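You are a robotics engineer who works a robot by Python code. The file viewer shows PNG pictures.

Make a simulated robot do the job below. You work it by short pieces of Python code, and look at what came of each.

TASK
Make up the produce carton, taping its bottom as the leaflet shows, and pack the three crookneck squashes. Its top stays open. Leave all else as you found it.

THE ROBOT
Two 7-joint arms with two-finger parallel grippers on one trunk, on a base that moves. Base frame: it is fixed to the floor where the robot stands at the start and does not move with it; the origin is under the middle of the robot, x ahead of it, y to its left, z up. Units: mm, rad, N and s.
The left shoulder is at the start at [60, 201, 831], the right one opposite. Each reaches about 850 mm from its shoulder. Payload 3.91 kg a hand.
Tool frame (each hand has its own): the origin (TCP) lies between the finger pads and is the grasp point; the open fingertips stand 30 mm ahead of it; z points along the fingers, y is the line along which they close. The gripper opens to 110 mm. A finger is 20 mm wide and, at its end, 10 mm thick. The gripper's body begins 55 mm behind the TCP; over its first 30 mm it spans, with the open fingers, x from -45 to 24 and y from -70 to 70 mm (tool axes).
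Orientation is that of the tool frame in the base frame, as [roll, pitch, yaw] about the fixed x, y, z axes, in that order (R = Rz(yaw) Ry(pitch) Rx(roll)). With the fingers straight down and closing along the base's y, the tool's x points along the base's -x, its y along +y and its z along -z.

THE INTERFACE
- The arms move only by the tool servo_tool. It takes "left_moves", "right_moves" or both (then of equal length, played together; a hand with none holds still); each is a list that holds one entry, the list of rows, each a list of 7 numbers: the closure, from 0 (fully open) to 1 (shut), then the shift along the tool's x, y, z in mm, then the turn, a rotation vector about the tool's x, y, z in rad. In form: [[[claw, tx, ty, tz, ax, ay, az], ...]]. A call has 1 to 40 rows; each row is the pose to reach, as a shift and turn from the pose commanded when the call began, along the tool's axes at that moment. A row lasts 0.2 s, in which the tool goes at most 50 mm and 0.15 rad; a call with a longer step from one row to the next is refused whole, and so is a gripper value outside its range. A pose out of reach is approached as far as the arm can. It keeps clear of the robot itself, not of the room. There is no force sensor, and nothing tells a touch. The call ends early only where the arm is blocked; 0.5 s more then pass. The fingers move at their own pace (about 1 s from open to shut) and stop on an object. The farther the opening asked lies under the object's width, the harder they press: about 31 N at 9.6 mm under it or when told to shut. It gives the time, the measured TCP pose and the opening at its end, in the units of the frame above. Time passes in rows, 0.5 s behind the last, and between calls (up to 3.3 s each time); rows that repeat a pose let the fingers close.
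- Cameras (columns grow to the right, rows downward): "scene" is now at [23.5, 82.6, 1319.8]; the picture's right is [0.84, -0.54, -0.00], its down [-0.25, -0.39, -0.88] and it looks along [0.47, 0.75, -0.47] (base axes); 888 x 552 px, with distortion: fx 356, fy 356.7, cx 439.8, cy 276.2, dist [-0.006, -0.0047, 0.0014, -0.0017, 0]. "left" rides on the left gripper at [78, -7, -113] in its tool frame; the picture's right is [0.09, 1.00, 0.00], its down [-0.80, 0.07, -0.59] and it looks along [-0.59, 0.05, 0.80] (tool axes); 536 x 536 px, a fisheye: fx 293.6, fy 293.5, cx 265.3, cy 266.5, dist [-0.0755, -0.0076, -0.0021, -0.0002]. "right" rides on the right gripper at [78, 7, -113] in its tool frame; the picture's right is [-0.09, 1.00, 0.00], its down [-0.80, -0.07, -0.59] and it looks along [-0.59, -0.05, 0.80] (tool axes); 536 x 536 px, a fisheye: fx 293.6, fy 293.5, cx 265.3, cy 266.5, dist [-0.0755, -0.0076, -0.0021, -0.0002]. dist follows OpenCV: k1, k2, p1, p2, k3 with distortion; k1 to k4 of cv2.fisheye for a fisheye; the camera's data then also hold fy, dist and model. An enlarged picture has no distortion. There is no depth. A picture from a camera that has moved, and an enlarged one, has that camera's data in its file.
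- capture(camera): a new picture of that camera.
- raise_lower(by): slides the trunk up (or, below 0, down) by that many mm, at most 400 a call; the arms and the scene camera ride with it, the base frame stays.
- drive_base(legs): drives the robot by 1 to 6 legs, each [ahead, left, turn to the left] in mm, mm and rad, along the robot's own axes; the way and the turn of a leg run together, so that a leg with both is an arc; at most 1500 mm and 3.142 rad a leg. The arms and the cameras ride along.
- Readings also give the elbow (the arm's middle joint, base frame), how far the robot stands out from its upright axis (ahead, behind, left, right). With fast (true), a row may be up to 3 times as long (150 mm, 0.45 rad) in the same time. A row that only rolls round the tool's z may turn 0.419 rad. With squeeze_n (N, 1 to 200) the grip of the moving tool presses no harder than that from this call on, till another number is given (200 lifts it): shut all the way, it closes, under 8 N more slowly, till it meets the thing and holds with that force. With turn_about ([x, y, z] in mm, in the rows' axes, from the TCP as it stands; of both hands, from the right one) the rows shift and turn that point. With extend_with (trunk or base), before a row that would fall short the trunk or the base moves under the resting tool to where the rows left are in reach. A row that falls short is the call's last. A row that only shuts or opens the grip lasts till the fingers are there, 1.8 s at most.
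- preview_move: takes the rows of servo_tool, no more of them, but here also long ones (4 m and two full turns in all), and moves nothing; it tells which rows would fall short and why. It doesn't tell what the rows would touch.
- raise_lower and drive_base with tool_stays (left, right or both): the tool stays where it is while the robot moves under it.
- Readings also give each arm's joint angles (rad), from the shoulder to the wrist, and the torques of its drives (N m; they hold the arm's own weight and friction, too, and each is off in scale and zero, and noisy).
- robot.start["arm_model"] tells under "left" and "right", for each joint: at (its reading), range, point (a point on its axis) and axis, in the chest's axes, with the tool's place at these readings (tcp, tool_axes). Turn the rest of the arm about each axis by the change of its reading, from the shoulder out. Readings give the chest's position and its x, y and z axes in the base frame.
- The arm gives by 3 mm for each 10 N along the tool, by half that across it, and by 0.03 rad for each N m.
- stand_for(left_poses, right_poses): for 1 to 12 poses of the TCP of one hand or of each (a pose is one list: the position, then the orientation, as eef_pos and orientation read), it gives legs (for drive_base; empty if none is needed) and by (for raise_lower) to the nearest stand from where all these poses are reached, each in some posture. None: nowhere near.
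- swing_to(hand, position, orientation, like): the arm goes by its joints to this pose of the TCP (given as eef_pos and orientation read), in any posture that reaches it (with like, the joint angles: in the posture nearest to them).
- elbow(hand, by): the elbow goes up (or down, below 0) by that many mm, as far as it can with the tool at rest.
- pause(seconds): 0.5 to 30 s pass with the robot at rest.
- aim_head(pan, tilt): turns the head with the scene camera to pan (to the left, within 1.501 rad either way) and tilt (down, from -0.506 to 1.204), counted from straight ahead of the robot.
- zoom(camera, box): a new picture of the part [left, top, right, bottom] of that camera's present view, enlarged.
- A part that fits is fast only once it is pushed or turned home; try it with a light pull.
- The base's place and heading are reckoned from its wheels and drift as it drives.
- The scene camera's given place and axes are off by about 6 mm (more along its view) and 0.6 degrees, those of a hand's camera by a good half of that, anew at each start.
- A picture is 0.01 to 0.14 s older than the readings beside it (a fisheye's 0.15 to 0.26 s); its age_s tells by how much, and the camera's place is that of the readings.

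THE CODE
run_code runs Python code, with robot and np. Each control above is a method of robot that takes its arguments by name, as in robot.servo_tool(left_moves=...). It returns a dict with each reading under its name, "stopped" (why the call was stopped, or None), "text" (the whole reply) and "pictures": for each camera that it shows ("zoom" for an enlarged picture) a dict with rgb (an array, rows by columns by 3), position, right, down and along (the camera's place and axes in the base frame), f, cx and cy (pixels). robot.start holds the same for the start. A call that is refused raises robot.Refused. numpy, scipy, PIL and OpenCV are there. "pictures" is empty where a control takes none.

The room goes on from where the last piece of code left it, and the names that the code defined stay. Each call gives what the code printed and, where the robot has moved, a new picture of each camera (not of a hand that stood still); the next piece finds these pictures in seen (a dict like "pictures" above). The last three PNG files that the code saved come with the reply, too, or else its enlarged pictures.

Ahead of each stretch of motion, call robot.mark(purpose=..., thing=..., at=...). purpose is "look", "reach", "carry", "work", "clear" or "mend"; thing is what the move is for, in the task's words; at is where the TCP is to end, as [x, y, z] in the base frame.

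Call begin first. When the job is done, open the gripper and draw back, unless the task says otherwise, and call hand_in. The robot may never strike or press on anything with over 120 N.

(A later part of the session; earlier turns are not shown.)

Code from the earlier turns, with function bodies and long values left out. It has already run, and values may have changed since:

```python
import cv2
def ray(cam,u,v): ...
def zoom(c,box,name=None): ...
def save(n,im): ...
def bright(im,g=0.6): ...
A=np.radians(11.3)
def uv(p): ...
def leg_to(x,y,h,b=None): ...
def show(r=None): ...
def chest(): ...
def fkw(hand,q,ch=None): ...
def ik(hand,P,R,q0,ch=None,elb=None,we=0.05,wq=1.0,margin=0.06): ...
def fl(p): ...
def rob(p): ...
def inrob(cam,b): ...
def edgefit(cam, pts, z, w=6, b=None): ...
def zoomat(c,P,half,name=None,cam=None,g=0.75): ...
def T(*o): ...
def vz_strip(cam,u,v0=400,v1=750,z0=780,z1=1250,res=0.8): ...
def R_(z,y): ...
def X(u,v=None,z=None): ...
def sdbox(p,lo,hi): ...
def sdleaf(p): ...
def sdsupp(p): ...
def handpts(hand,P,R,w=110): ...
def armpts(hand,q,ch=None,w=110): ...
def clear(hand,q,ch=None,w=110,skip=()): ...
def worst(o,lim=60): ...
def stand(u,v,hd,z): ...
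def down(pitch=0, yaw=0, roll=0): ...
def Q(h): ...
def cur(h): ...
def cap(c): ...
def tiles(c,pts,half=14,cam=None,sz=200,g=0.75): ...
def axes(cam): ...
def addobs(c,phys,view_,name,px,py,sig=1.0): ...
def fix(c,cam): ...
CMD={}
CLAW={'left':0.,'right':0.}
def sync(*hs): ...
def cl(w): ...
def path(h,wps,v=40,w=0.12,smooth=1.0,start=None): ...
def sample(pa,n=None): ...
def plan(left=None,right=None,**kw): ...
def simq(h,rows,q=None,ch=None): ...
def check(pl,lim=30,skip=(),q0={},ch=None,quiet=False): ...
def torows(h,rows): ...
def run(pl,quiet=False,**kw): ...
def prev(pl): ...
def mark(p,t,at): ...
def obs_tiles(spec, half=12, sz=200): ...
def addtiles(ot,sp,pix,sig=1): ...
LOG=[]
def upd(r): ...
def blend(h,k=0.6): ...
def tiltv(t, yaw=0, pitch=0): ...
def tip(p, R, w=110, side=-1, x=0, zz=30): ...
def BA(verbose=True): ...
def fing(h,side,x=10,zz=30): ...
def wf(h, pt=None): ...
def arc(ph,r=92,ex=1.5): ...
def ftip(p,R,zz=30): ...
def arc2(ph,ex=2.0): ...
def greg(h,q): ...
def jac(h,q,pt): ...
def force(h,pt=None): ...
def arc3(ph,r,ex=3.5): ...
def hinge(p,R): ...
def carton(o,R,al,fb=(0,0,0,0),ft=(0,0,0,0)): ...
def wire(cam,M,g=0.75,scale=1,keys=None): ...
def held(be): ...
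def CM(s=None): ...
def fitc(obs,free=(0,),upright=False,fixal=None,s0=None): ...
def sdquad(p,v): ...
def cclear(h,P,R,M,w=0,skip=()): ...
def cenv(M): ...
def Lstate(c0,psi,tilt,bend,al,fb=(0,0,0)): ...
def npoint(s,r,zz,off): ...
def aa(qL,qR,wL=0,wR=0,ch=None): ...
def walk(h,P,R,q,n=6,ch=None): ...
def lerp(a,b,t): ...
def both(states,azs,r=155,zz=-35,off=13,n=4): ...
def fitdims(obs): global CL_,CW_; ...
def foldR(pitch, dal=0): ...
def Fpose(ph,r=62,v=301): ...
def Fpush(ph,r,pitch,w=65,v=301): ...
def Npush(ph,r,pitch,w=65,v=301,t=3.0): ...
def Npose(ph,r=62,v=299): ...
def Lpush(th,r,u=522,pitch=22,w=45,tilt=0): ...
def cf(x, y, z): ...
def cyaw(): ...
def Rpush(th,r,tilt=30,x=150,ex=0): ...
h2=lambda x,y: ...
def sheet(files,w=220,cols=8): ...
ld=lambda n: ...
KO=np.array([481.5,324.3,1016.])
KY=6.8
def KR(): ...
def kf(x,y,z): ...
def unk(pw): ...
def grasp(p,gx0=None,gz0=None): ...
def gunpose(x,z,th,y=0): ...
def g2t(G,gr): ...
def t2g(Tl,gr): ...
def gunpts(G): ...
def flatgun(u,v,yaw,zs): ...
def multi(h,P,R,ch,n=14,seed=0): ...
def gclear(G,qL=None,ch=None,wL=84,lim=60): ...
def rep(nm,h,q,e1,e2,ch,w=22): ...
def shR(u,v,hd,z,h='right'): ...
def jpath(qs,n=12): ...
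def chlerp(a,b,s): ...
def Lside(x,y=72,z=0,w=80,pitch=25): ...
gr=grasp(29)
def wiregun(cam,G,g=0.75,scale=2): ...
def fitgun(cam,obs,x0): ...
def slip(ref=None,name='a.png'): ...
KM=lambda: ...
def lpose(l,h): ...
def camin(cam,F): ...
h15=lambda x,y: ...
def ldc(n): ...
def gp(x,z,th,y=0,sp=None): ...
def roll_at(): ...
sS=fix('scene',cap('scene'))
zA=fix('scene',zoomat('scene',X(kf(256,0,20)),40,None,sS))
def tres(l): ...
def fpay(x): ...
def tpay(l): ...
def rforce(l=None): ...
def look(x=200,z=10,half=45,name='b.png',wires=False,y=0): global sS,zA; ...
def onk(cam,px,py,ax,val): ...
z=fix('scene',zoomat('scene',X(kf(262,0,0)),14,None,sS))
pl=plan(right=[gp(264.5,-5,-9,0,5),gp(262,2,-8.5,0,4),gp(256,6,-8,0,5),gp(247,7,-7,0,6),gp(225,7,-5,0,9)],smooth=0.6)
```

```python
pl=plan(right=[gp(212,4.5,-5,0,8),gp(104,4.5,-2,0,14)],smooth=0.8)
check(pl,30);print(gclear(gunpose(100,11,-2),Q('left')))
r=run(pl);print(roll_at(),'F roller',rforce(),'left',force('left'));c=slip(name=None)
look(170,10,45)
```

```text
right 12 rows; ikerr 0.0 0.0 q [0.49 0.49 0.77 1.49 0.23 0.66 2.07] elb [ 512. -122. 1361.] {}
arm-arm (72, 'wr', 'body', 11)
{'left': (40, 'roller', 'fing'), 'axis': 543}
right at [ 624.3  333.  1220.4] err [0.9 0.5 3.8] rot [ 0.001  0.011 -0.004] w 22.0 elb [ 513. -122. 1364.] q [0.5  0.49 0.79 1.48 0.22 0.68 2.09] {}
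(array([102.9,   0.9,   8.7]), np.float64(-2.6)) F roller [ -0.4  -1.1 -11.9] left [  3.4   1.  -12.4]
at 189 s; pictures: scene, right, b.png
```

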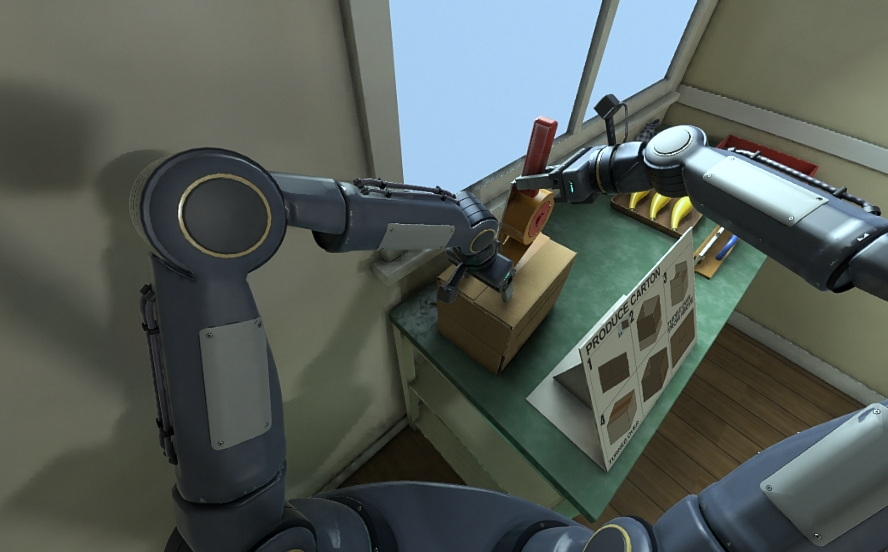

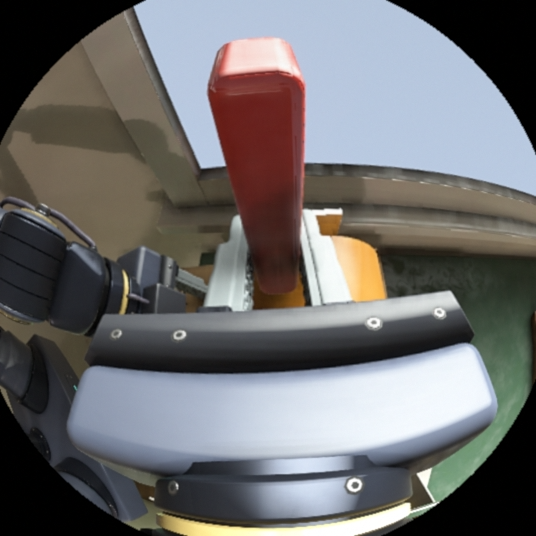

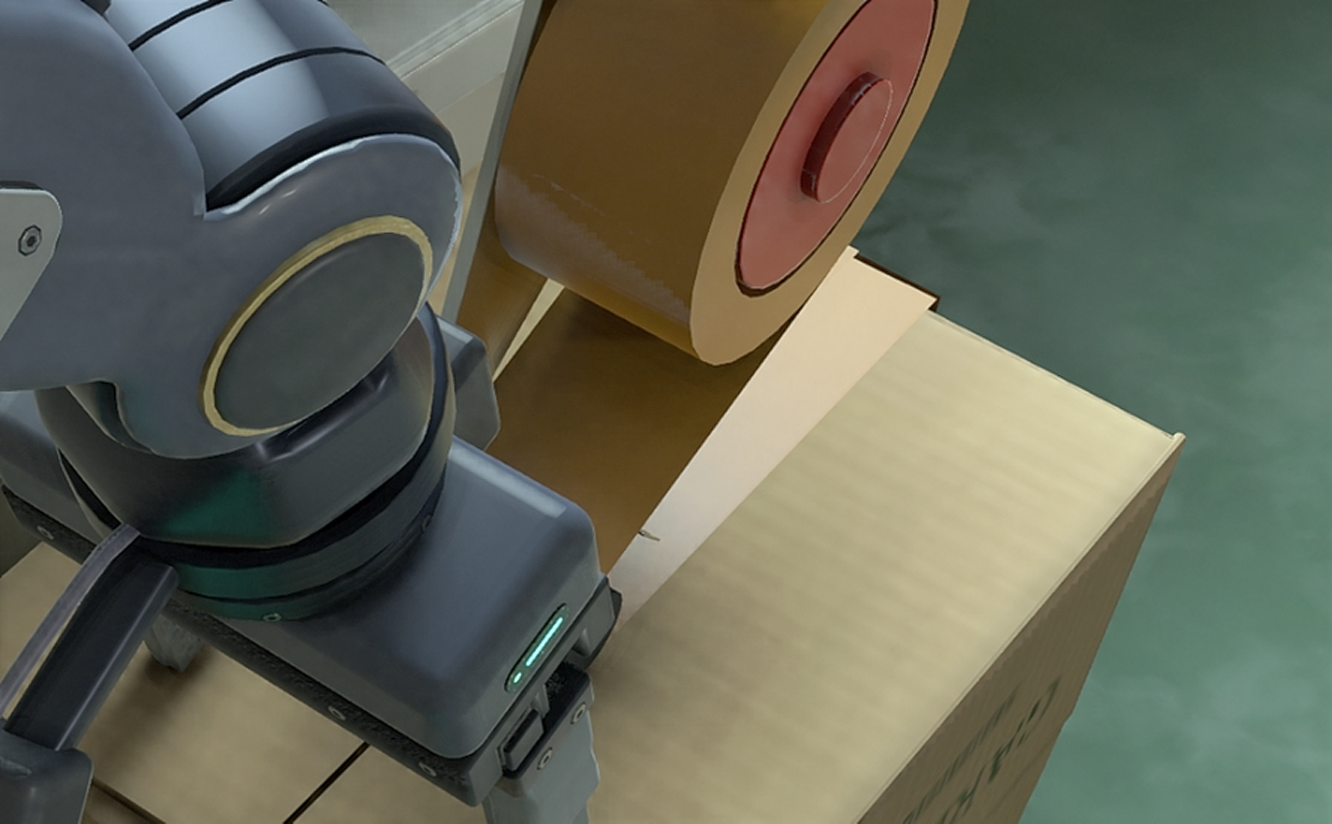

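```python
S1_=chest()
def Lside(x,y=72,z=0,w=80,pitch=25,yaw=None):
    R=down(pitch,KY if yaw is None else yaw);return X(kf(x,y,z))-R@np.array([10,-(w/2+5),30]),R
ql,e1,e2=walk('left',*Lside(115),Q('left'),6);rep('Lside now','left',ql,e1,e2,None,80);qls=ql
q=Q('right');print(gclear(t2g(cur('right'),gr),ql,None,80))
for x,z,th in[(60,12,10),(30,12,20),(0,12,30),(-12,0,52),(-12,-56,52)]:
    G=gunpose(x,z,th);q,e1,e2=walk('right',*g2t(G,gr),q,5);rep(str((x,z,th)),'right',q,e1,e2,None)
    w_=fkw('right',q)[2][5];print('     gun',gclear(G,ql,None,80),aa(ql,q,80,22),'wrist in chest',(S1_[1].T@(w_-S1_[0])).round())
for S2_,nm in[(stand(25,110,15,1107),'a'),(stand(15,110,22,1107),'b'),(stand(30,90,8,1107),'c')]:
  for x0,th0 in[(104,-2),(50,15)]:
    print('=====',nm,x0)
    ql=qls.copy();PR=gp(x0,9,th0)[:2];q=walk('right',*PR,Q('right'),4)[0];PL=Lside(115);em=0;gm=[]
    for s in np.linspace(0,1,6)[1:]:
        ch=chlerp(S1_,S2_,s);ql=ik('left',*PL,ql,ch,margin=0.02)[0];q,e1,_=ik('right',*PR,q,ch,margin=0.02);em=max(em,e1)
    rep('L','left',ql,0,0,S2_,80);rep('R','right',q,round(em,1),0,S2_)
    if x0==104: continue
    for x,z,th in[(0,12,35),(-12,0,52),(-12,-56,52),(-12,-56,30)]:
        G=gunpose(x,z,th);q,e1,e2=walk('right',*g2t(G,gr),q,5,S2_);rep(str((x,z,th)),'right',q,e1,e2,S2_)
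        w_=fkw('right',q,S2_)[2][5];print('     gun',gclear(G,ql,S2_,80),aa(ql,q,80,22,S2_),'wrist in chest',(S2_[1].T@(w_-S2_[0])).round())
```

```text
Lside now err 0.0 0.0 q [-0.2   0.89  0.25  1.19 -0.53  0.83 -0.03] elb [ 197.  401. 1326.] {'wall': (12, 'body'), 'sill': (39, 'fing')}
{'left': (17, 'roll', 'body'), 'axis': 547}
(60, 12, 10) err 0.0 0.0 q [0.5  0.28 0.87 1.8  0.23 0.39 2.04] elb [ 455. -148. 1398.] {}
     gun {'left': (13, 'roll', 'body'), 'axis': 494} (40, 'wr', 'fing') wrist in chest [ 399. -198.  218.]
(30, 12, 20) err 0.0 0.0 q [0.37 0.13 0.84 2.01 0.16 0.18 2.12] elb [ 409. -158. 1417.] {}
     gun {'left': (17, 'roll', 'body'), 'axis': 427} (40, 'wr', 'fing') wrist in chest [ 333. -151.  210.]
(0, 12, 30) err 0.0 0.0 q [-1.81  0.12 -1.23  2.18 -0.61 -0.02  2.96] elb [ 339. -154. 1436.] {}
     gun {'left': (24, 'roll', 'body'), 'axis': 366} (54, 'fa', 'fing') wrist in chest [ 268. -106.  193.]
(-12, 0, 52) err 0.0 0.0 q [-2.14  0.8  -1.45  2.42 -0.28 -0.44  2.93] elb [ 122.  -93. 1400.] {}
     gun {'left': (59, 'roll', 'cam'), 'axis': 298} (74, 'ua', 'cam') wrist in chest [182. -45. 115.]
(-12, -56, 52) err 0.0 0.0 q [-1.98  0.99 -1.27  2.49 -0.16 -0.69  2.97] elb [  88.  -29. 1370.] {}
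     gun {'axis': 298} (84, 'ua', 'cam') wrist in chest [182. -45.  59.]
===== a 104
L err 0 0 q [-0.04  0.66  0.07  1.41 -0.53  0.72  0.21] elb [ 208.  452. 1362.] {'wall': (12, 'body'), 'sill': (39, 'fing')}
R err 0.0 0 q [-0.01  0.98  0.72  0.79  0.03  1.11  2.05] elb [ 422.  -57. 1284.] {}
===== a 50
L err 0 0 q [-0.04  0.66  0.07  1.41 -0.53  0.72  0.21] elb [ 208.  452. 1362.] {'wall': (12, 'body'), 'sill': (39, 'fing')}
R err 0.0 0 q [0.16 0.65 0.85 1.5  0.04 0.59 1.91] elb [ 361. -136. 1349.] {}
(0, 12, 35) err 0.0 0.0 q [0.2  0.39 0.96 2.02 0.01 0.09 1.84] elb [ 289. -165. 1392.] {}
     gun {'left': (30, 'roll', 'body'), 'axis': 359} (73, 'fa', 'fing') wrist in chest [326. -76. 182.]
(-12, 0, 52) err 0.0 0.0 q [-0.08  0.34  0.75  2.33  0.06 -0.4   1.63] elb [ 269. -139. 1409.] {}
     gun {'left': (59, 'roll', 'cam'), 'axis': 289} (116, 'fa', 'fing') wrist in chest [245. -65. 116.]
(-12, -56, 52) err 0.0 0.0 q [-0.09  0.54  0.67  2.39 -0.   -0.63  1.56] elb [ 322. -107. 1386.] {}
     gun {'axis': 289} (126, 'cam', 'fing') wrist in chest [245. -65.  60.]
(-12, -56, 30) err 0.0 0.0 q [ 0.22  0.54  0.92  2.08 -0.01 -0.02  1.79] elb [ 332. -157. 1367.] {}
     gun {'left': (35, 'roll', 'body'), 'axis': 369} (88, 'cam', 'fing') wrist in chest [337. -78. 125.]
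===== b 104
L err 0 0 q [-0.15  0.8   0.11  1.24 -0.54  0.79  0.19] elb [ 199.  452. 1341.] {'wall': (12, 'body'), 'sill': (39, 'fing')}
R err 0.0 0 q [0.16 0.88 0.73 0.9  0.06 1.07 2.03] elb [ 426.  -63. 1295.] {}
===== b 50
L err 0 0 q [-0.15  0.8   0.11  1.24 -0.54  0.79  0.19] elb [ 199.  452. 1341.] {'wall': (12, 'body'), 'sill': (39, 'fing')}
R err 0.0 0 q [0.33 0.56 0.89 1.56 0.09 0.58 1.88] elb [ 360. -135. 1356.] {}
(0, 12, 35) err 0.0 0.0 q [0.47 0.31 1.11 2.07 0.09 0.09 1.76] elb [ 288. -164. 1394.] {}
     gun {'left': (30, 'roll', 'body'), 'axis': 368} (71, 'fa', 'fing') wrist in chest [ 324. -119.  182.]
(-12, 0, 52) err 0.0 0.0 q [ 0.21  0.28  0.93  2.38  0.14 -0.41  1.56] elb [ 277. -142. 1406.] {}
     gun {'left': (59, 'roll', 'cam'), 'axis': 297} (110, 'fa', 'fing') wrist in chest [245. -98. 116.]
(-12, -56, 52) err 0.0 0.0 q [ 0.15  0.5   0.82  2.45  0.08 -0.65  1.46] elb [ 341. -111. 1377.] {}
     gun {'axis': 297} (126, 'cam', 'fing') wrist in chest [245. -98.  60.]
(-12, -56, 30) err 0.0 0.0 q [ 0.44  0.47  1.02  2.14  0.11 -0.03  1.68] elb [ 335. -157. 1368.] {}
     gun {'left': (35, 'roll', 'body'), 'axis': 377} (88, 'cam', 'fing') wrist in chest [ 335. -122.  125.]
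===== c 104
L err 0 0 q [ 0.12  0.54  0.05  1.51 -0.49  0.67  0.14] elb [ 214.  438. 1374.] {'wall': (12, 'body'), 'sill': (39, 'fing')}
R err 0.0 0 q [-0.24  1.15  0.7   0.53 -0.    1.21  2.07] elb [ 410.  -38. 1262.] {}
===== c 50
L err 0 0 q [ 0.12  0.54  0.05  1.51 -0.49  0.67  0.14] elb [ 214.  438. 1374.] {'wall': (12, 'body'), 'sill': (39, 'fing')}
R err 0.0 0 q [-0.06  0.78  0.8   1.36 -0.02  0.62  1.96] elb [ 361. -137. 1338.] {}
(0, 12, 35) err 0.0 0.0 q [-0.09  0.51  0.8   1.91 -0.08  0.09  1.92] elb [ 290. -166. 1390.] {}
     gun {'left': (30, 'roll', 'body'), 'axis': 366} (71, 'fa', 'fing') wrist in chest [331. -16. 182.]
(-12, 0, 52) err 0.0 0.0 q [-0.38  0.45  0.54  2.21 -0.02 -0.39  1.73] elb [ 257. -136. 1412.] {}
     gun {'left': (59, 'roll', 'cam'), 'axis': 298} (99, 'ua', 'cam') wrist in chest [249. -14. 116.]
(-12, -56, 52) err 0.0 0.0 q [-0.38  0.61  0.5   2.27 -0.08 -0.59  1.68] elb [ 299. -105. 1392.] {}
     gun {'axis': 298} (100, 'ua', 'cam') wrist in chest [249. -14.  60.]
(-12, -56, 30) err 0.0 0.0 q [-0.04  0.64  0.8   1.96 -0.12 -0.    1.9 ] elb [ 329. -158. 1364.] {}
     gun {'left': (35, 'roll', 'body'), 'axis': 375} (88, 'cam', 'fing') wrist in chest [342. -16. 125.]
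at 189 s; pictures: none, as the robot has not moved
```

```python
CMD['left']=(CMD['left'][0]+[0,0,1.8],CMD['left'][1])
Ls=lambda x,z,y=70:Lside(x,y,z,76,25)
P0_=CMD['left'][0]
mark('work','hold the carton for taping',Ls(112,-7)[0])
pl=plan(left=[(P0_+X(-3,3,22),None,None,14),(*Ls(42,18,45),cl(78),30),(*Ls(62,16,70),cl(76),25),(*Ls(108,10),None,22),(*Ls(112,-7),None,8)],smooth=0.8)
check(pl,30)
Gn=t2g(cur('right'),gr);print([gclear(Gn,s[0],None,80).get('left',(99,))[0] for s in simq('left',pl['left'])])
```

```text
left 12 rows; ikerr 0.0 0.0 q [-0.21  0.89  0.24  1.22 -0.53  0.8  -0.02] elb [ 197.  399. 1328.] {'wall': (16, 'body', 9)}
arm-arm (65, 'body', 'fing', 8)
[43, 44, 41, 38, 38, 40, 40, 26, 15, 14, 16, 15]
at 189 s; pictures: none, as the robot has not moved
```

```python
r=run(pl);print(roll_at(),'F roller',rforce(),'left',force('left'),wf('left'))
look(110,0,62,wires=True)
```

```text
left at [ 576.7  450.9 1045.5] err [1.  1.6 5.1] rot [ 0.002 -0.012  0.003] w 75.9 elb [ 192.  396. 1333.] q [-0.22  0.87  0.23  1.24 -0.52  0.79 -0.02] {'wall': (18, 'body')}
(array([102.2,   0.9,   8.9]), np.float64(-2.8)) F roller [ -0.1  -0.9 -11.3] left [ 3.2  0.1 -7.5] [-0.6 -0.  -0.3]
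at 191 s; pictures: scene, left, b.png
```

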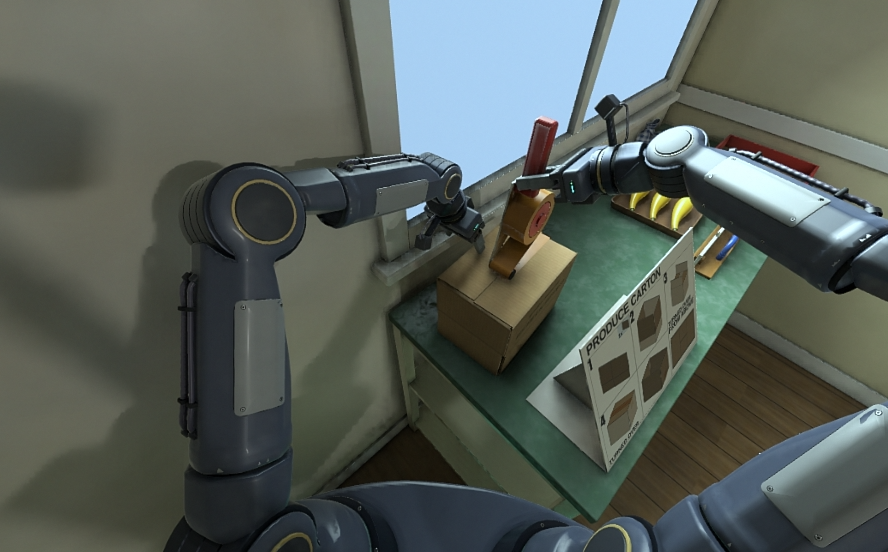

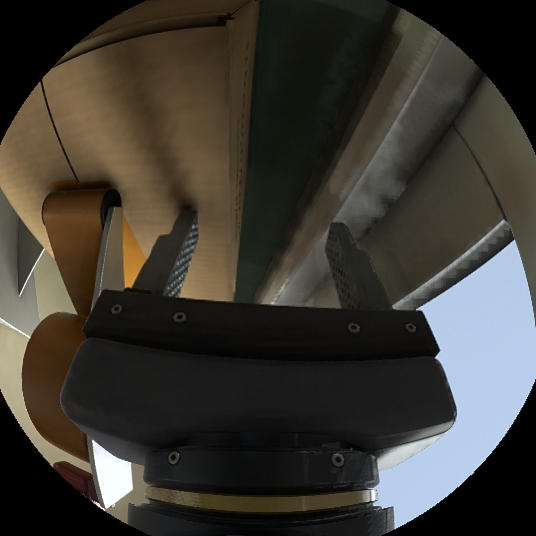

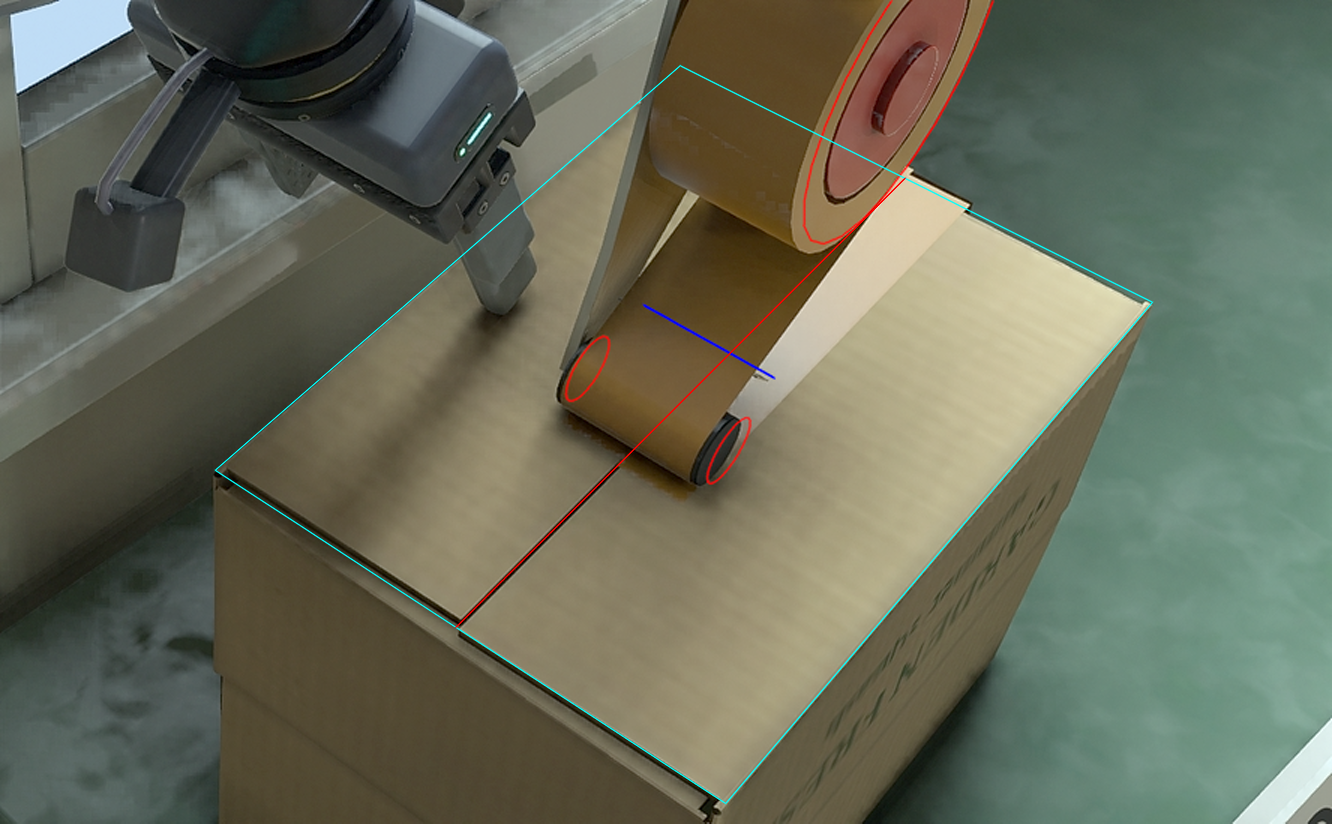

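```python
S2_=stand(5,103,12,1107);S1_=chest();ql=Q('left');q=Q('right');PR=cur('right');PL=cur('left')
for s in np.linspace(0,1,6)[1:]:
    ch=chlerp(S1_,S2_,s);ql,f1,_=ik('left',*PL,ql,ch,margin=0.02);q,e1,_=ik('right',*PR,q,ch,margin=0.02)
    print(round(f1,1),round(e1,1),q.round(2),uv(fkw('left',ql,ch)[2][3]).round(),gclear(t2g(PR,gr),ql,ch,76),worst(clear('right',q,ch,22),50))
mark('work','tape the carton bottom',gp(-12,-56,52)[0])
b=X(5,103,0);leg=leg_to(b[0],b[1],A+np.radians(12));print(leg)
r=upd(robot.drive_base(legs=[leg],tool_stays='both'));print(r['stopped'])
show();print(uv(cur('left')[0]-PL[0]).round(1),uv(cur('right')[0]-PR[0]).round(1),force('left'),roll_at(),rforce())
look(110,0,70,wires=True)
```

```text
0.0 0.0 [0.38 0.61 0.77 1.35 0.16 0.75 2.1 ] [ 197.  410. 1338.] {'left': (16, 'roll', 'body'), 'axis': 556} {}
0.0 0.0 [0.26 0.72 0.74 1.2  0.11 0.84 2.1 ] [ 199.  420. 1345.] {'left': (16, 'roll', 'body'), 'axis': 568} {}
0.0 0.0 [0.14 0.84 0.73 1.02 0.07 0.95 2.09] [ 201.  429. 1351.] {'left': (16, 'roll', 'body'), 'axis': 580} {}
0.0 0.0 [0.01 0.97 0.71 0.8  0.04 1.08 2.07] [ 203.  436. 1355.] {'left': (16, 'roll', 'body'), 'axis': 593} {}
0.0 0.0 [-0.15  1.14  0.7   0.48  0.01  1.27  2.05] [ 205.  442. 1359.] {'left': (16, 'roll', 'body'), 'axis': 608} {}
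[-62.33004627136361, 121.7739240670499, -0.5283382842853213]
None
t 196.1 stopped None base [-12.5    97.7     0.403] uv [ 6.886 98.255] chest 1107.6 out [708.0, 287.0, 357.0, 287.0]
  left [ 577.1  450.3 1045.3] z [ 0.441  0.052 -0.896] y [-0.128  0.992 -0.006] w 76.0 elb [ 201.  441. 1364.] q [-0.02  0.65  0.02  1.41 -0.49  0.68  0.19]
  right [ 622.9  331.7 1221.3] z [-0.13   0.867 -0.481] y [ 0.992  0.118 -0.054] w 22.0 elb [ 397.  -31. 1260.] q [-0.15  1.12  0.7   0.51  0.01  1.25  2.06]
[ 0.4 -0.6 -0.2] [-1.3 -1.1  0.9] [-3.6  1.1 -5.4] (array([99.6, -0.2, 10. ]), np.float64(-3.1)) [ 0.9 -0.6 -9.8]
at 196 s; pictures: scene, b.png
```

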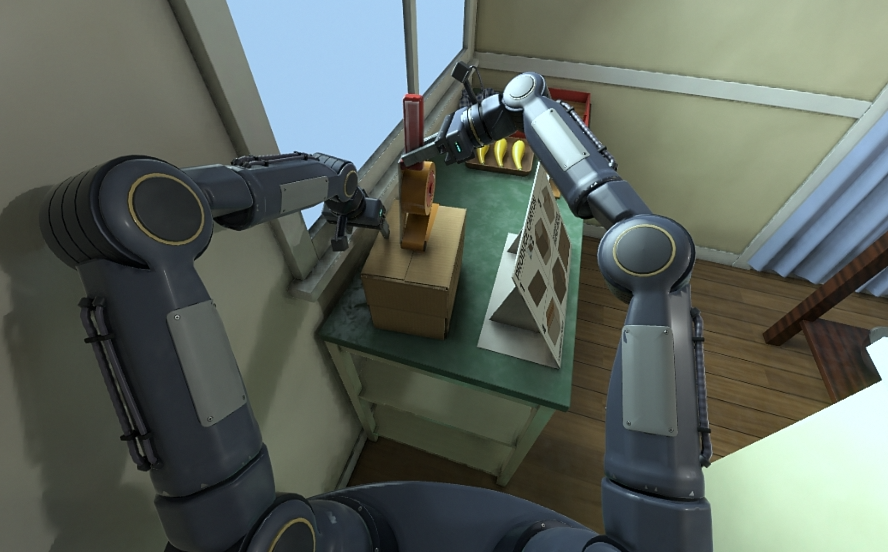

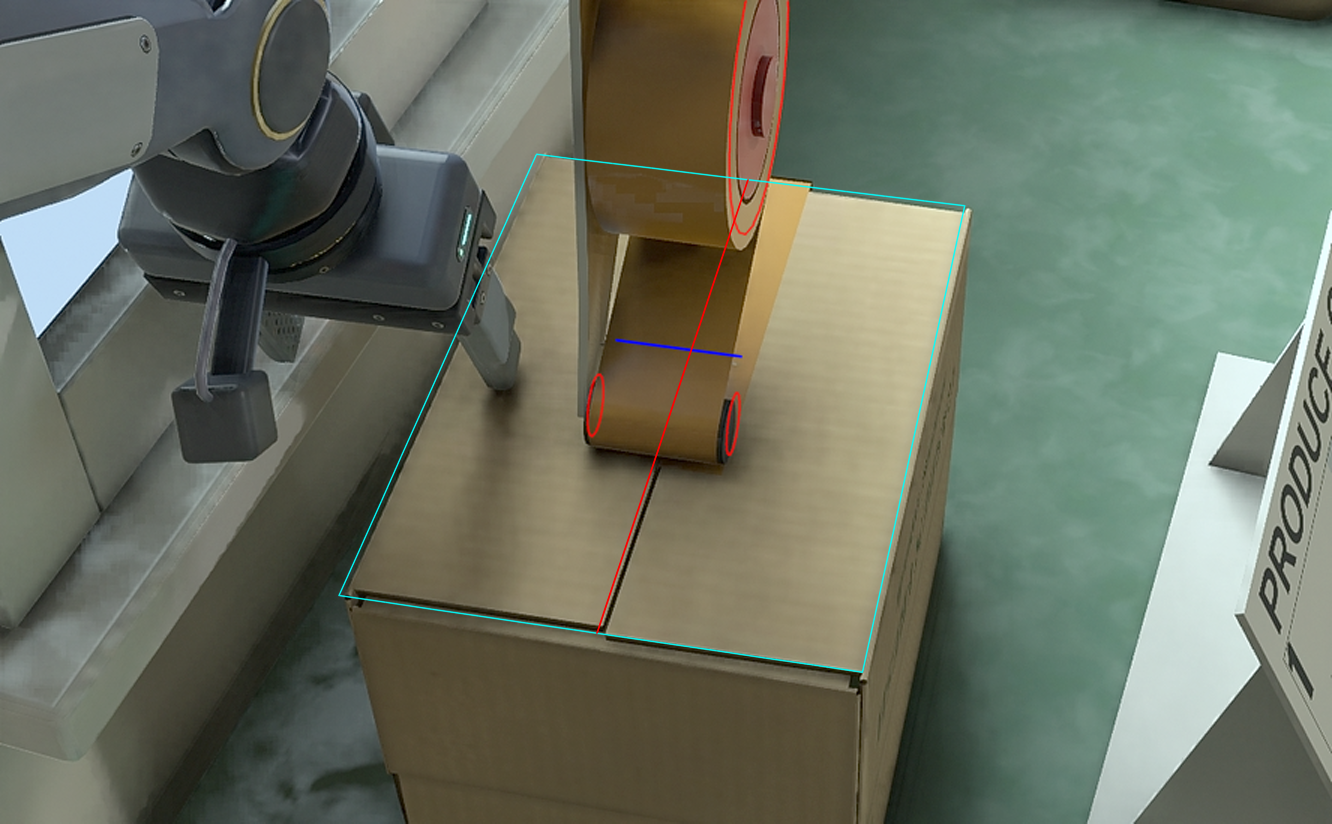

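```python
ROLLER=np.array([-186.5,-35,9.]);ROLLC=np.array([-81,24,9.]);BLADE=np.array([-175.3,-9.5,9.]);KO=KO+np.array([0,-2,0.])
def cmd_at(): G=t2g(CMD['right'],gr);return unk(G[0]+G[1]@ROLLER).round(1),round(np.degrees(np.arctan2(-(KR().T@uv(G[1][:,0]))[0],G[1][2,0])),1)
print(cmd_at(),roll_at())
W1=[gp(75,7,6,2.5,12),gp(45,7,22,1.5,12),gp(22,6,38,1,10),gp(8,5.5,50,1,8)]
W2=[gp(-2,3.5,54,1,4),gp(-8,-2,56,1,4),gp(-10,-12,57,1,5),gp(-10,-56,57,1,9)]
pl=plan(right=W1+W2,w=0.07,smooth=0.7);check(pl,40)
sq=simq('right',pl['right'])
for i in range(0,len(sq),3): print(sq[i][0].round(2),gclear(t2g(pl['right'][i][:2],gr),Q('left'),None,76),(chest()[1].T@(fkw('right',sq[i][0])[2][5]-chest()[0])).round())
prev(pl)
```

```text
(array([100.3,   3.5,   6.1]), np.float64(-2.0)) (array([96. ,  3.2, 11.7]), np.float64(-3.1))
right 45 rows; ikerr 0.0 0.0 q [-0.15  0.64  0.6   2.34 -0.1  -0.69  1.5 ] elb [ 312. -107. 1373.] {}
arm-arm (36, 'wr', 'fing', 11)
[-0.14  1.11  0.7   0.55  0.01  1.21  2.03] {'left': (13, 'roll', 'body'), 'axis': 604} [635. -80. 210.]
[-0.05  0.96  0.73  0.89  0.01  0.99  1.98] {'left': (14, 'roll', 'body'), 'axis': 588} [591. -77. 213.]
[0.01 0.85 0.77 1.15 0.01 0.8  1.93] {'left': (11, 'roll', 'body'), 'axis': 559} [545. -73. 212.]
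[0.06 0.75 0.81 1.37 0.   0.63 1.88] {'left': (13, 'roll', 'body'), 'axis': 515} [498. -70. 207.]
[ 0.1   0.67  0.85  1.56 -0.01  0.46  1.83] {'left': (14, 'roll', 'body'), 'axis': 474} [454. -66. 201.]
[ 0.12  0.61  0.88  1.71 -0.03  0.31  1.79] {'left': (15, 'roll', 'body'), 'axis': 439} [416. -63. 188.]
[ 0.13  0.55  0.89  1.85 -0.06  0.15  1.77] {'left': (14, 'roll', 'body'), 'axis': 405} [378. -60. 175.]
[ 0.11  0.51  0.87  1.97 -0.08  0.    1.75] {'left': (20, 'roll', 'body'), 'axis': 377} [346. -57. 159.]
[ 0.05  0.47  0.83  2.08 -0.09 -0.14  1.72] {'left': (30, 'roll', 'body'), 'axis': 352} [319. -54. 143.]
[-0.01  0.45  0.77  2.16 -0.08 -0.26  1.68] {'left': (41, 'roll', 'body'), 'axis': 333} [296. -52. 128.]
[-0.06  0.44  0.74  2.2  -0.07 -0.33  1.65] {'left': (48, 'roll', 'body'), 'axis': 322} [284. -51. 120.]
[-0.1   0.44  0.71  2.24 -0.05 -0.4   1.61] {'left': (56, 'roll', 'body'), 'axis': 312} [272. -50. 110.]
[-0.13  0.46  0.68  2.28 -0.03 -0.47  1.58] {'left': (55, 'roll', 'cam'), 'axis': 303} [262. -49.  99.]
[-0.15  0.51  0.65  2.31 -0.04 -0.55  1.55] {'left': (56, 'roll', 'cam'), 'axis': 299} [258. -49.  81.]
[-0.15  0.6   0.62  2.33 -0.08 -0.65  1.51] {'left': (57, 'roll', 'cam'), 'axis': 299} [258. -49.  55.]
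every row is in reach
at 196 s; pictures: scene
```

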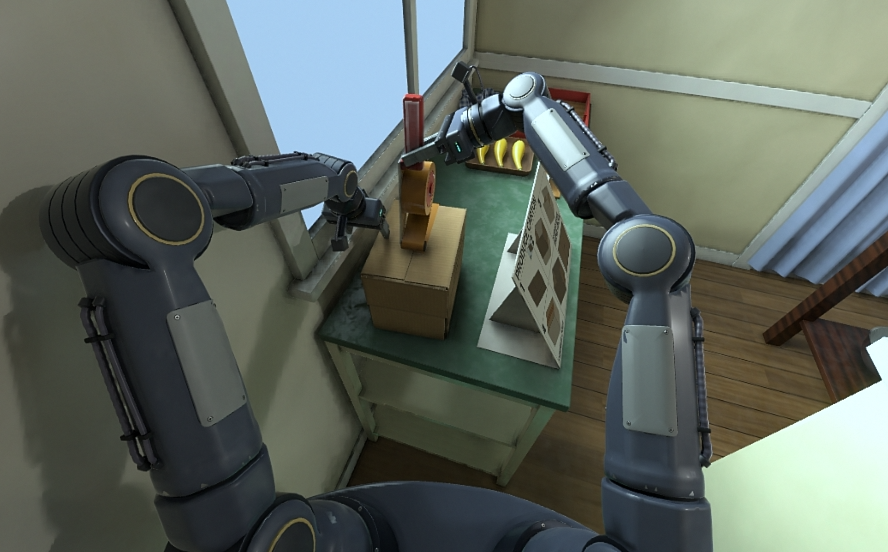

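```python
pl=plan(right=W1,w=0.075,smooth=0.7);n=len(pl['right'])
pl['left']=[(CMD['left'][0]+X(1,0,-4)*min(1,(i+1)/3),CMD['left'][1],CLAW['left']) for i in range(n)]
r=run(pl);print(roll_at(),'F roller',rforce(),'left',force('left'));c=slip()
look(60,-10,62,wires=False)
```

```text
right at [ 361.4  298.3 1183.6] err [-2.5 -0.9  9.4] rot [-0.004  0.025 -0.001] w 22.0 elb [ 261. -160. 1399.] q [-0.    0.42  0.79  2.13 -0.09 -0.2   1.73] {}
left at [ 577.5  449.  1043.3] err [ 0.7 -0.4  6.9] rot [-0.008 -0.024  0.007] w 75.8 elb [ 201.  442. 1361.] q [-0.01  0.65  0.02  1.4  -0.48  0.68  0.18] {'wall': (18, 'body')}
(array([ 1.5,  0.1, 11.7]), np.float64(48.5)) F roller [ 0.3 -1.1  0.7] left [ 1.2  0.1 -5.2]
at 202 s; pictures: scene, right, a.png, b.png
```

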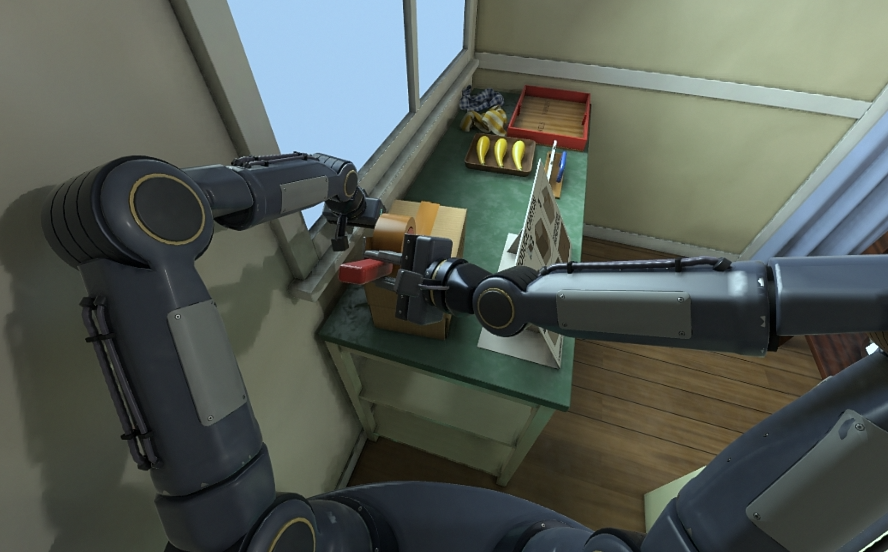

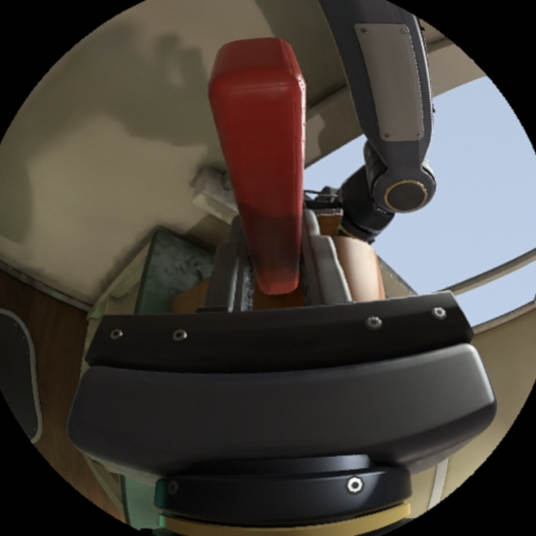

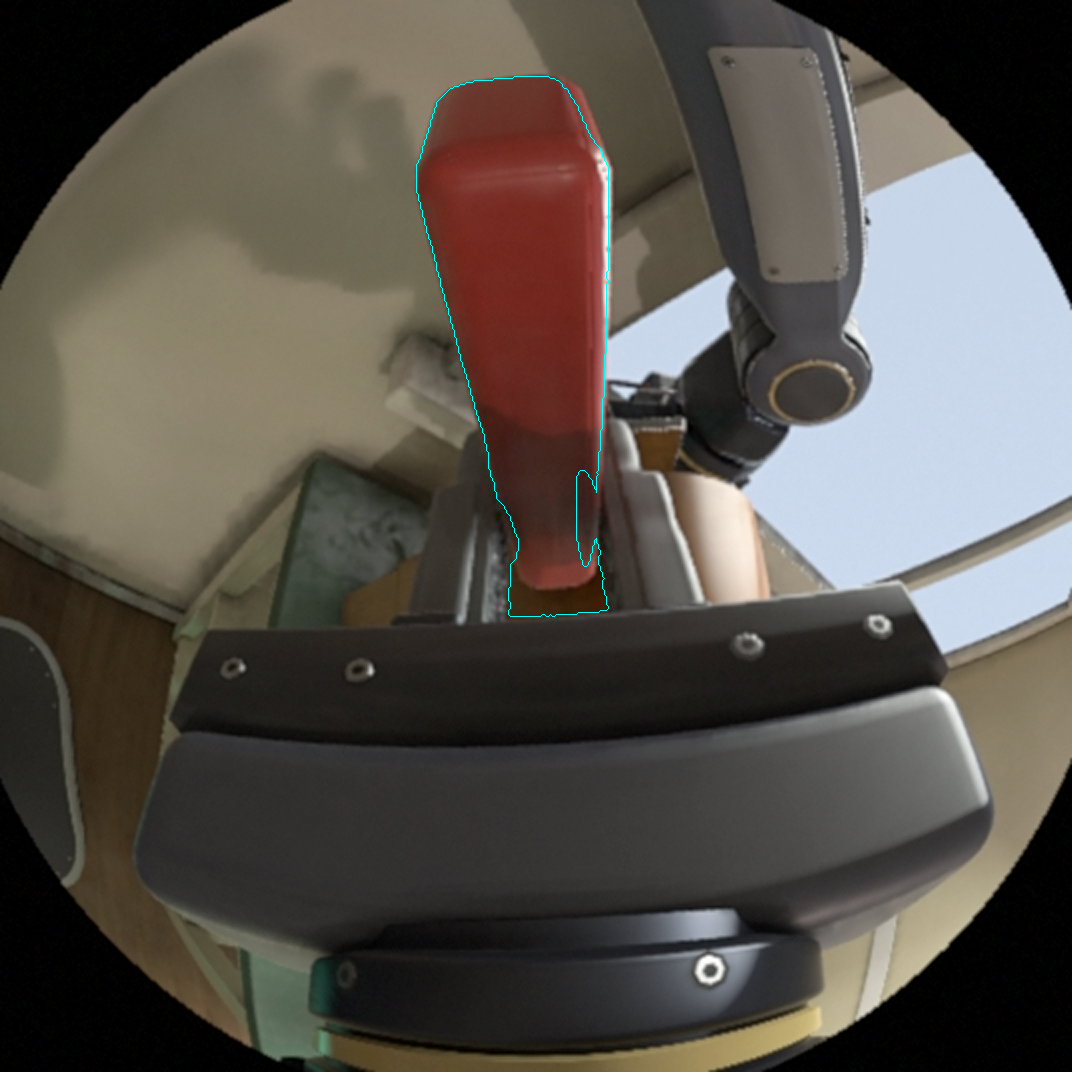

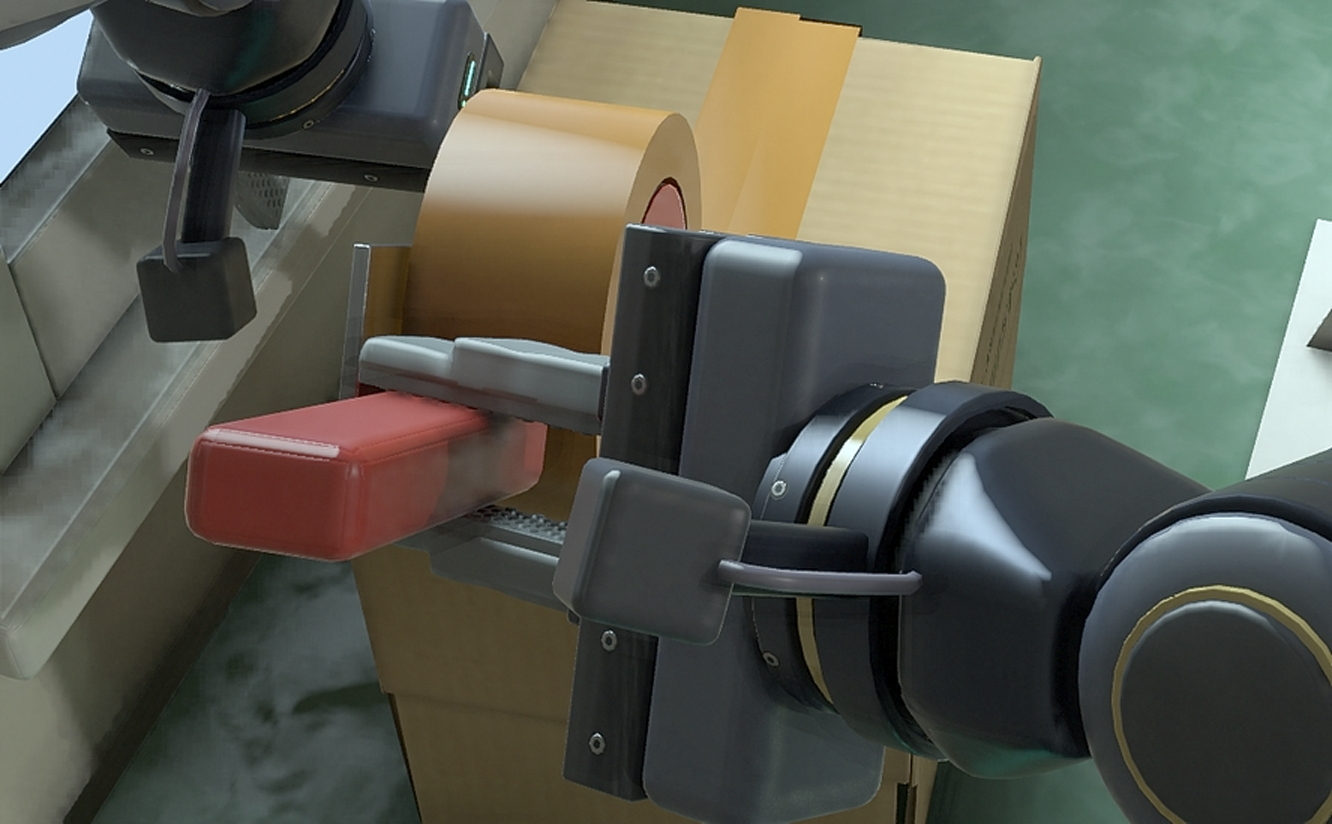

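```python
cL=fix('left',cap('left'));G=t2g(cur('right'),gr)
save('a.png',wire(dict(cL,rgb=wiregun(cL,G,1,1)),KM(),0.6,2))
z=fix('left',zoom('left',[0,0,230,230]));save('b.png',cv2.resize(bright(z['rgb'],0.55),None,fx=2,fy=2,interpolation=cv2.INTER_CUBIC))
for l in LOG[-8:]:
    print(round(l['time_s']),(tpay(l)[0]).round(2),rforce(l),np.round(l['left_joint torques'],2))
```

```text
180 [-0.24  1.45  1.11  0.11  0.18  0.24  0.07] [0. 0. 0.] [-3.63 -8.84  1.35 -3.23 -0.18 -0.19 -0.05]
181 [-2.43  3.34  1.73  1.79  1.05  1.93  0.84] [-5.5 -0.5  0.3] [-3.62 -6.88  1.62 -1.88 -0.01 -0.34 -0.02]
183 [-2.7   3.16  1.03  1.33  0.92  1.63  0.79] [-4.8 -0.2 -0.2] [-3.22 -6.73  1.67 -2.14  0.1  -0.15 -0.07]
186 [ 1.09  3.33 -0.37  0.52 -0.71  0.35 -0.13] [ 0.6 -0.7 -3.2] [-3.06 -6.63  1.02 -2.32 -0.21 -0.05 -0.09]
189 [ 0.86  5.61 -2.82  4.2  -1.62  1.34 -0.25] [ -0.5  -1.  -11.9] [-2.88 -7.05  1.31 -2.36 -0.14 -0.06 -0.13]
191 [ 0.83  5.73 -2.53  3.76 -1.55  1.18 -0.21] [ -0.3  -0.7 -11.3] [ -5.38 -11.46   3.31  -3.55   0.    -0.42  -0.13]
196 [ 0.9   6.59 -2.19  1.79 -1.95  0.66 -0.39] [ 0.8 -0.6 -9.7] [ -4.37 -11.75   1.33  -2.05  -0.25   0.81  -0.29]
202 [ 0.41  1.27  1.03 -0.67 -0.02  0.19 -0.08] [ 0.3 -1.1  0.7] [ -4.6  -11.95   2.48  -3.8   -0.09  -0.23  -0.15]
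at 202 s; pictures: a.png, b.png
```

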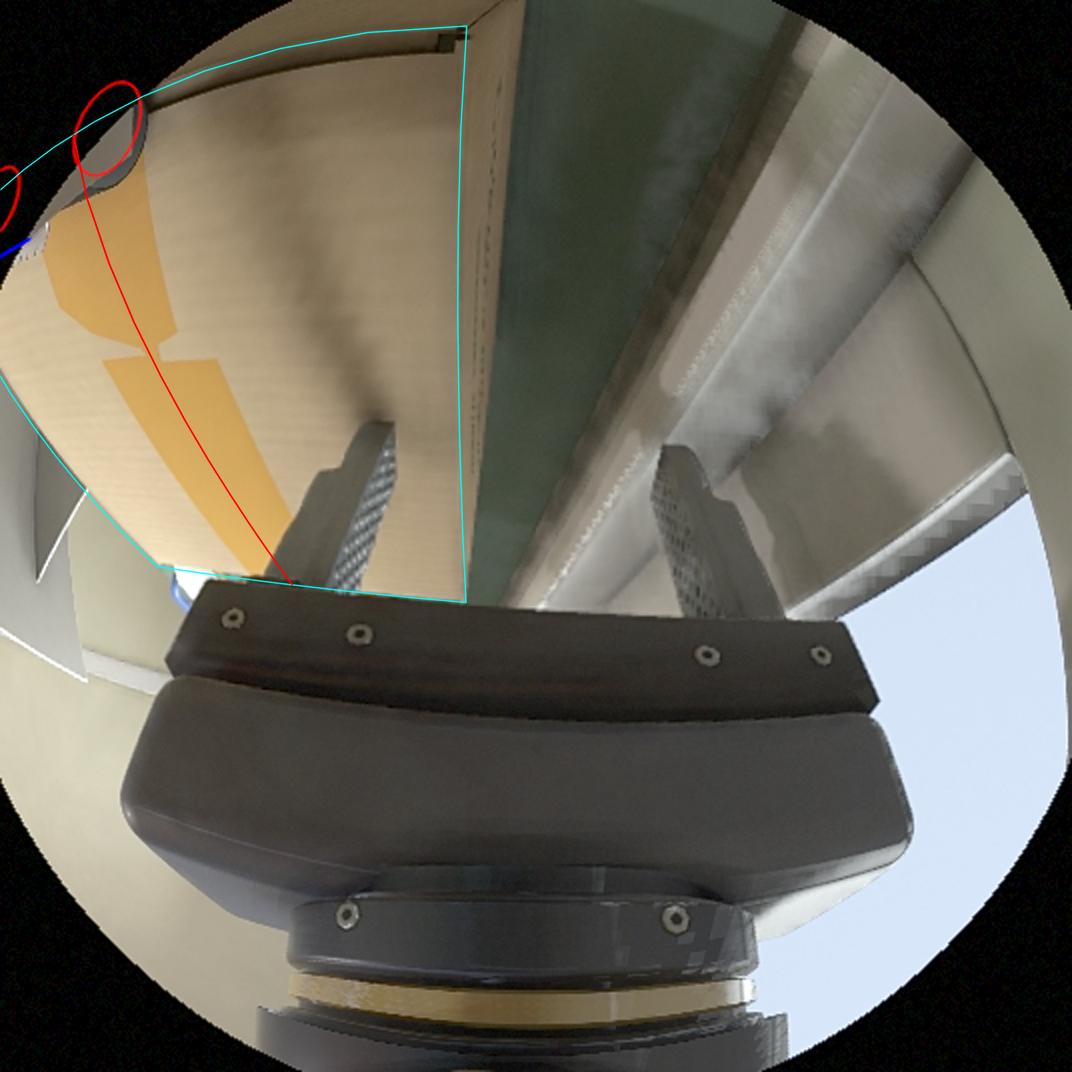

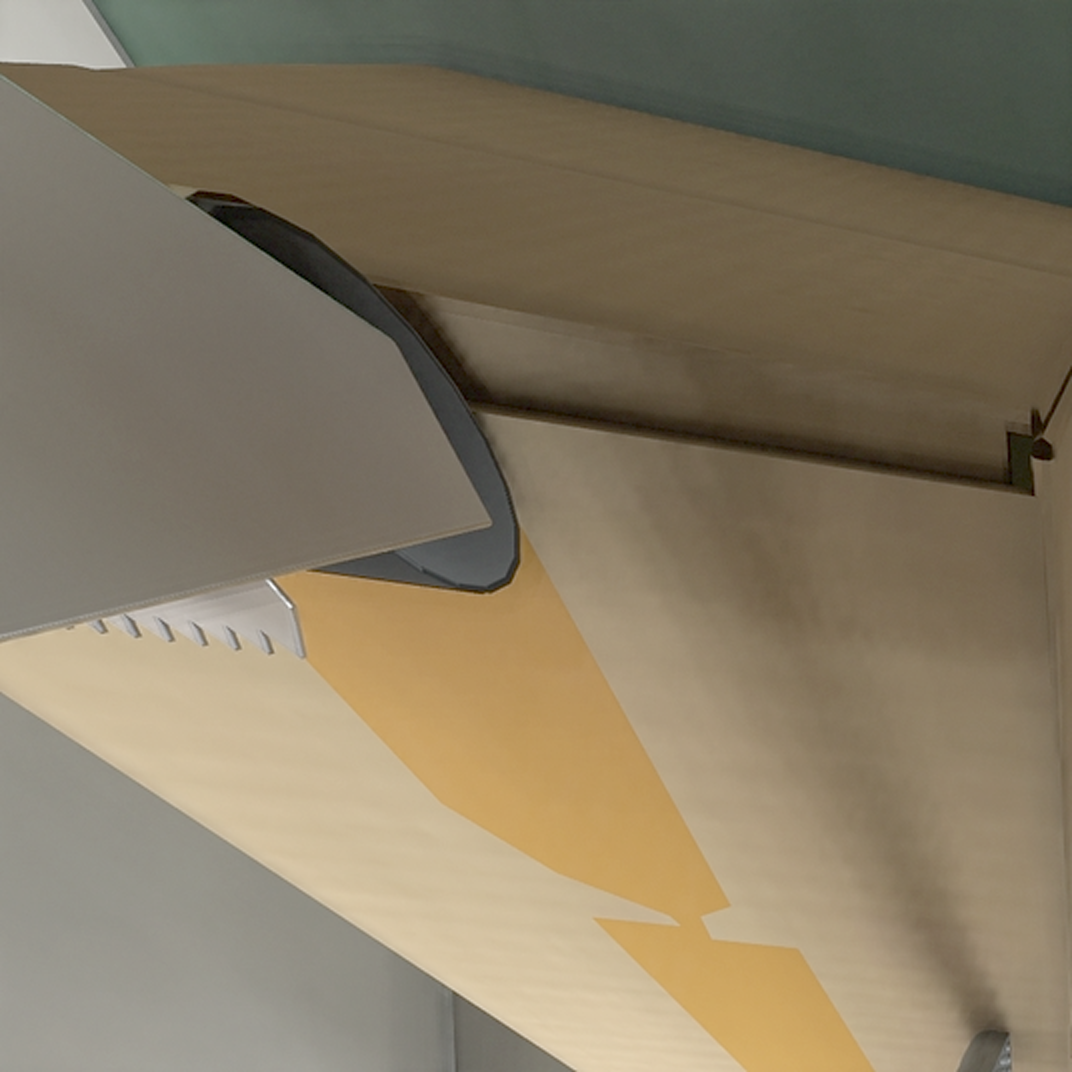

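```python
for nm,p in[('sq R',(594,918)),('sq L',(800,948)),('neck1',(680,926)),('neck2',(708,938)),('span L',(731,906)),('span neck',(700,917)),('kink1',(562,876)),('kink2',(443,803)),('edgeR',(306,658)),('edgeL',(522,530)),('flap end',(470,410)),('flap end2',(1033,493)),('wall top',(1000,378))]:
    print(nm,onk(z,*h2(*p),2,0))
z3=fix('left',zoom('left',[30,130,130,230]));save('a.png',cv2.resize(bright(z3['rgb'],0.8),None,fx=2,fy=2,interpolation=cv2.INTER_CUBIC))
look(150,0,22,name='b.png',y=0)
print(uv(cL['position']),unk(cL['position']))
```

```text
sq R [ 84.1 -22.    0. ]
sq L [87.4 24.8  0. ]
neck1 [84. -2.  0.]
neck2 [87.1  2.7  0. ]
span L [76.1 14.5  0. ]
span neck [80.4  4.9  0. ]
kink1 [ 72.4 -19.6   0. ]
kink2 [ 57.5 -29.3   0. ]
edgeR [ 34.4 -26.3   0. ]
edgeL [15.9 22.5  0. ]
flap end [ 6.1 25.5  0. ]
flap end2 [ 6.1 90.2  0. ]
wall top [-1.8 87.4  0. ]
[ 451.922  425.254 1114.907] [-17.18  105.732  98.907]
at 202 s; pictures: a.png, b.png
```

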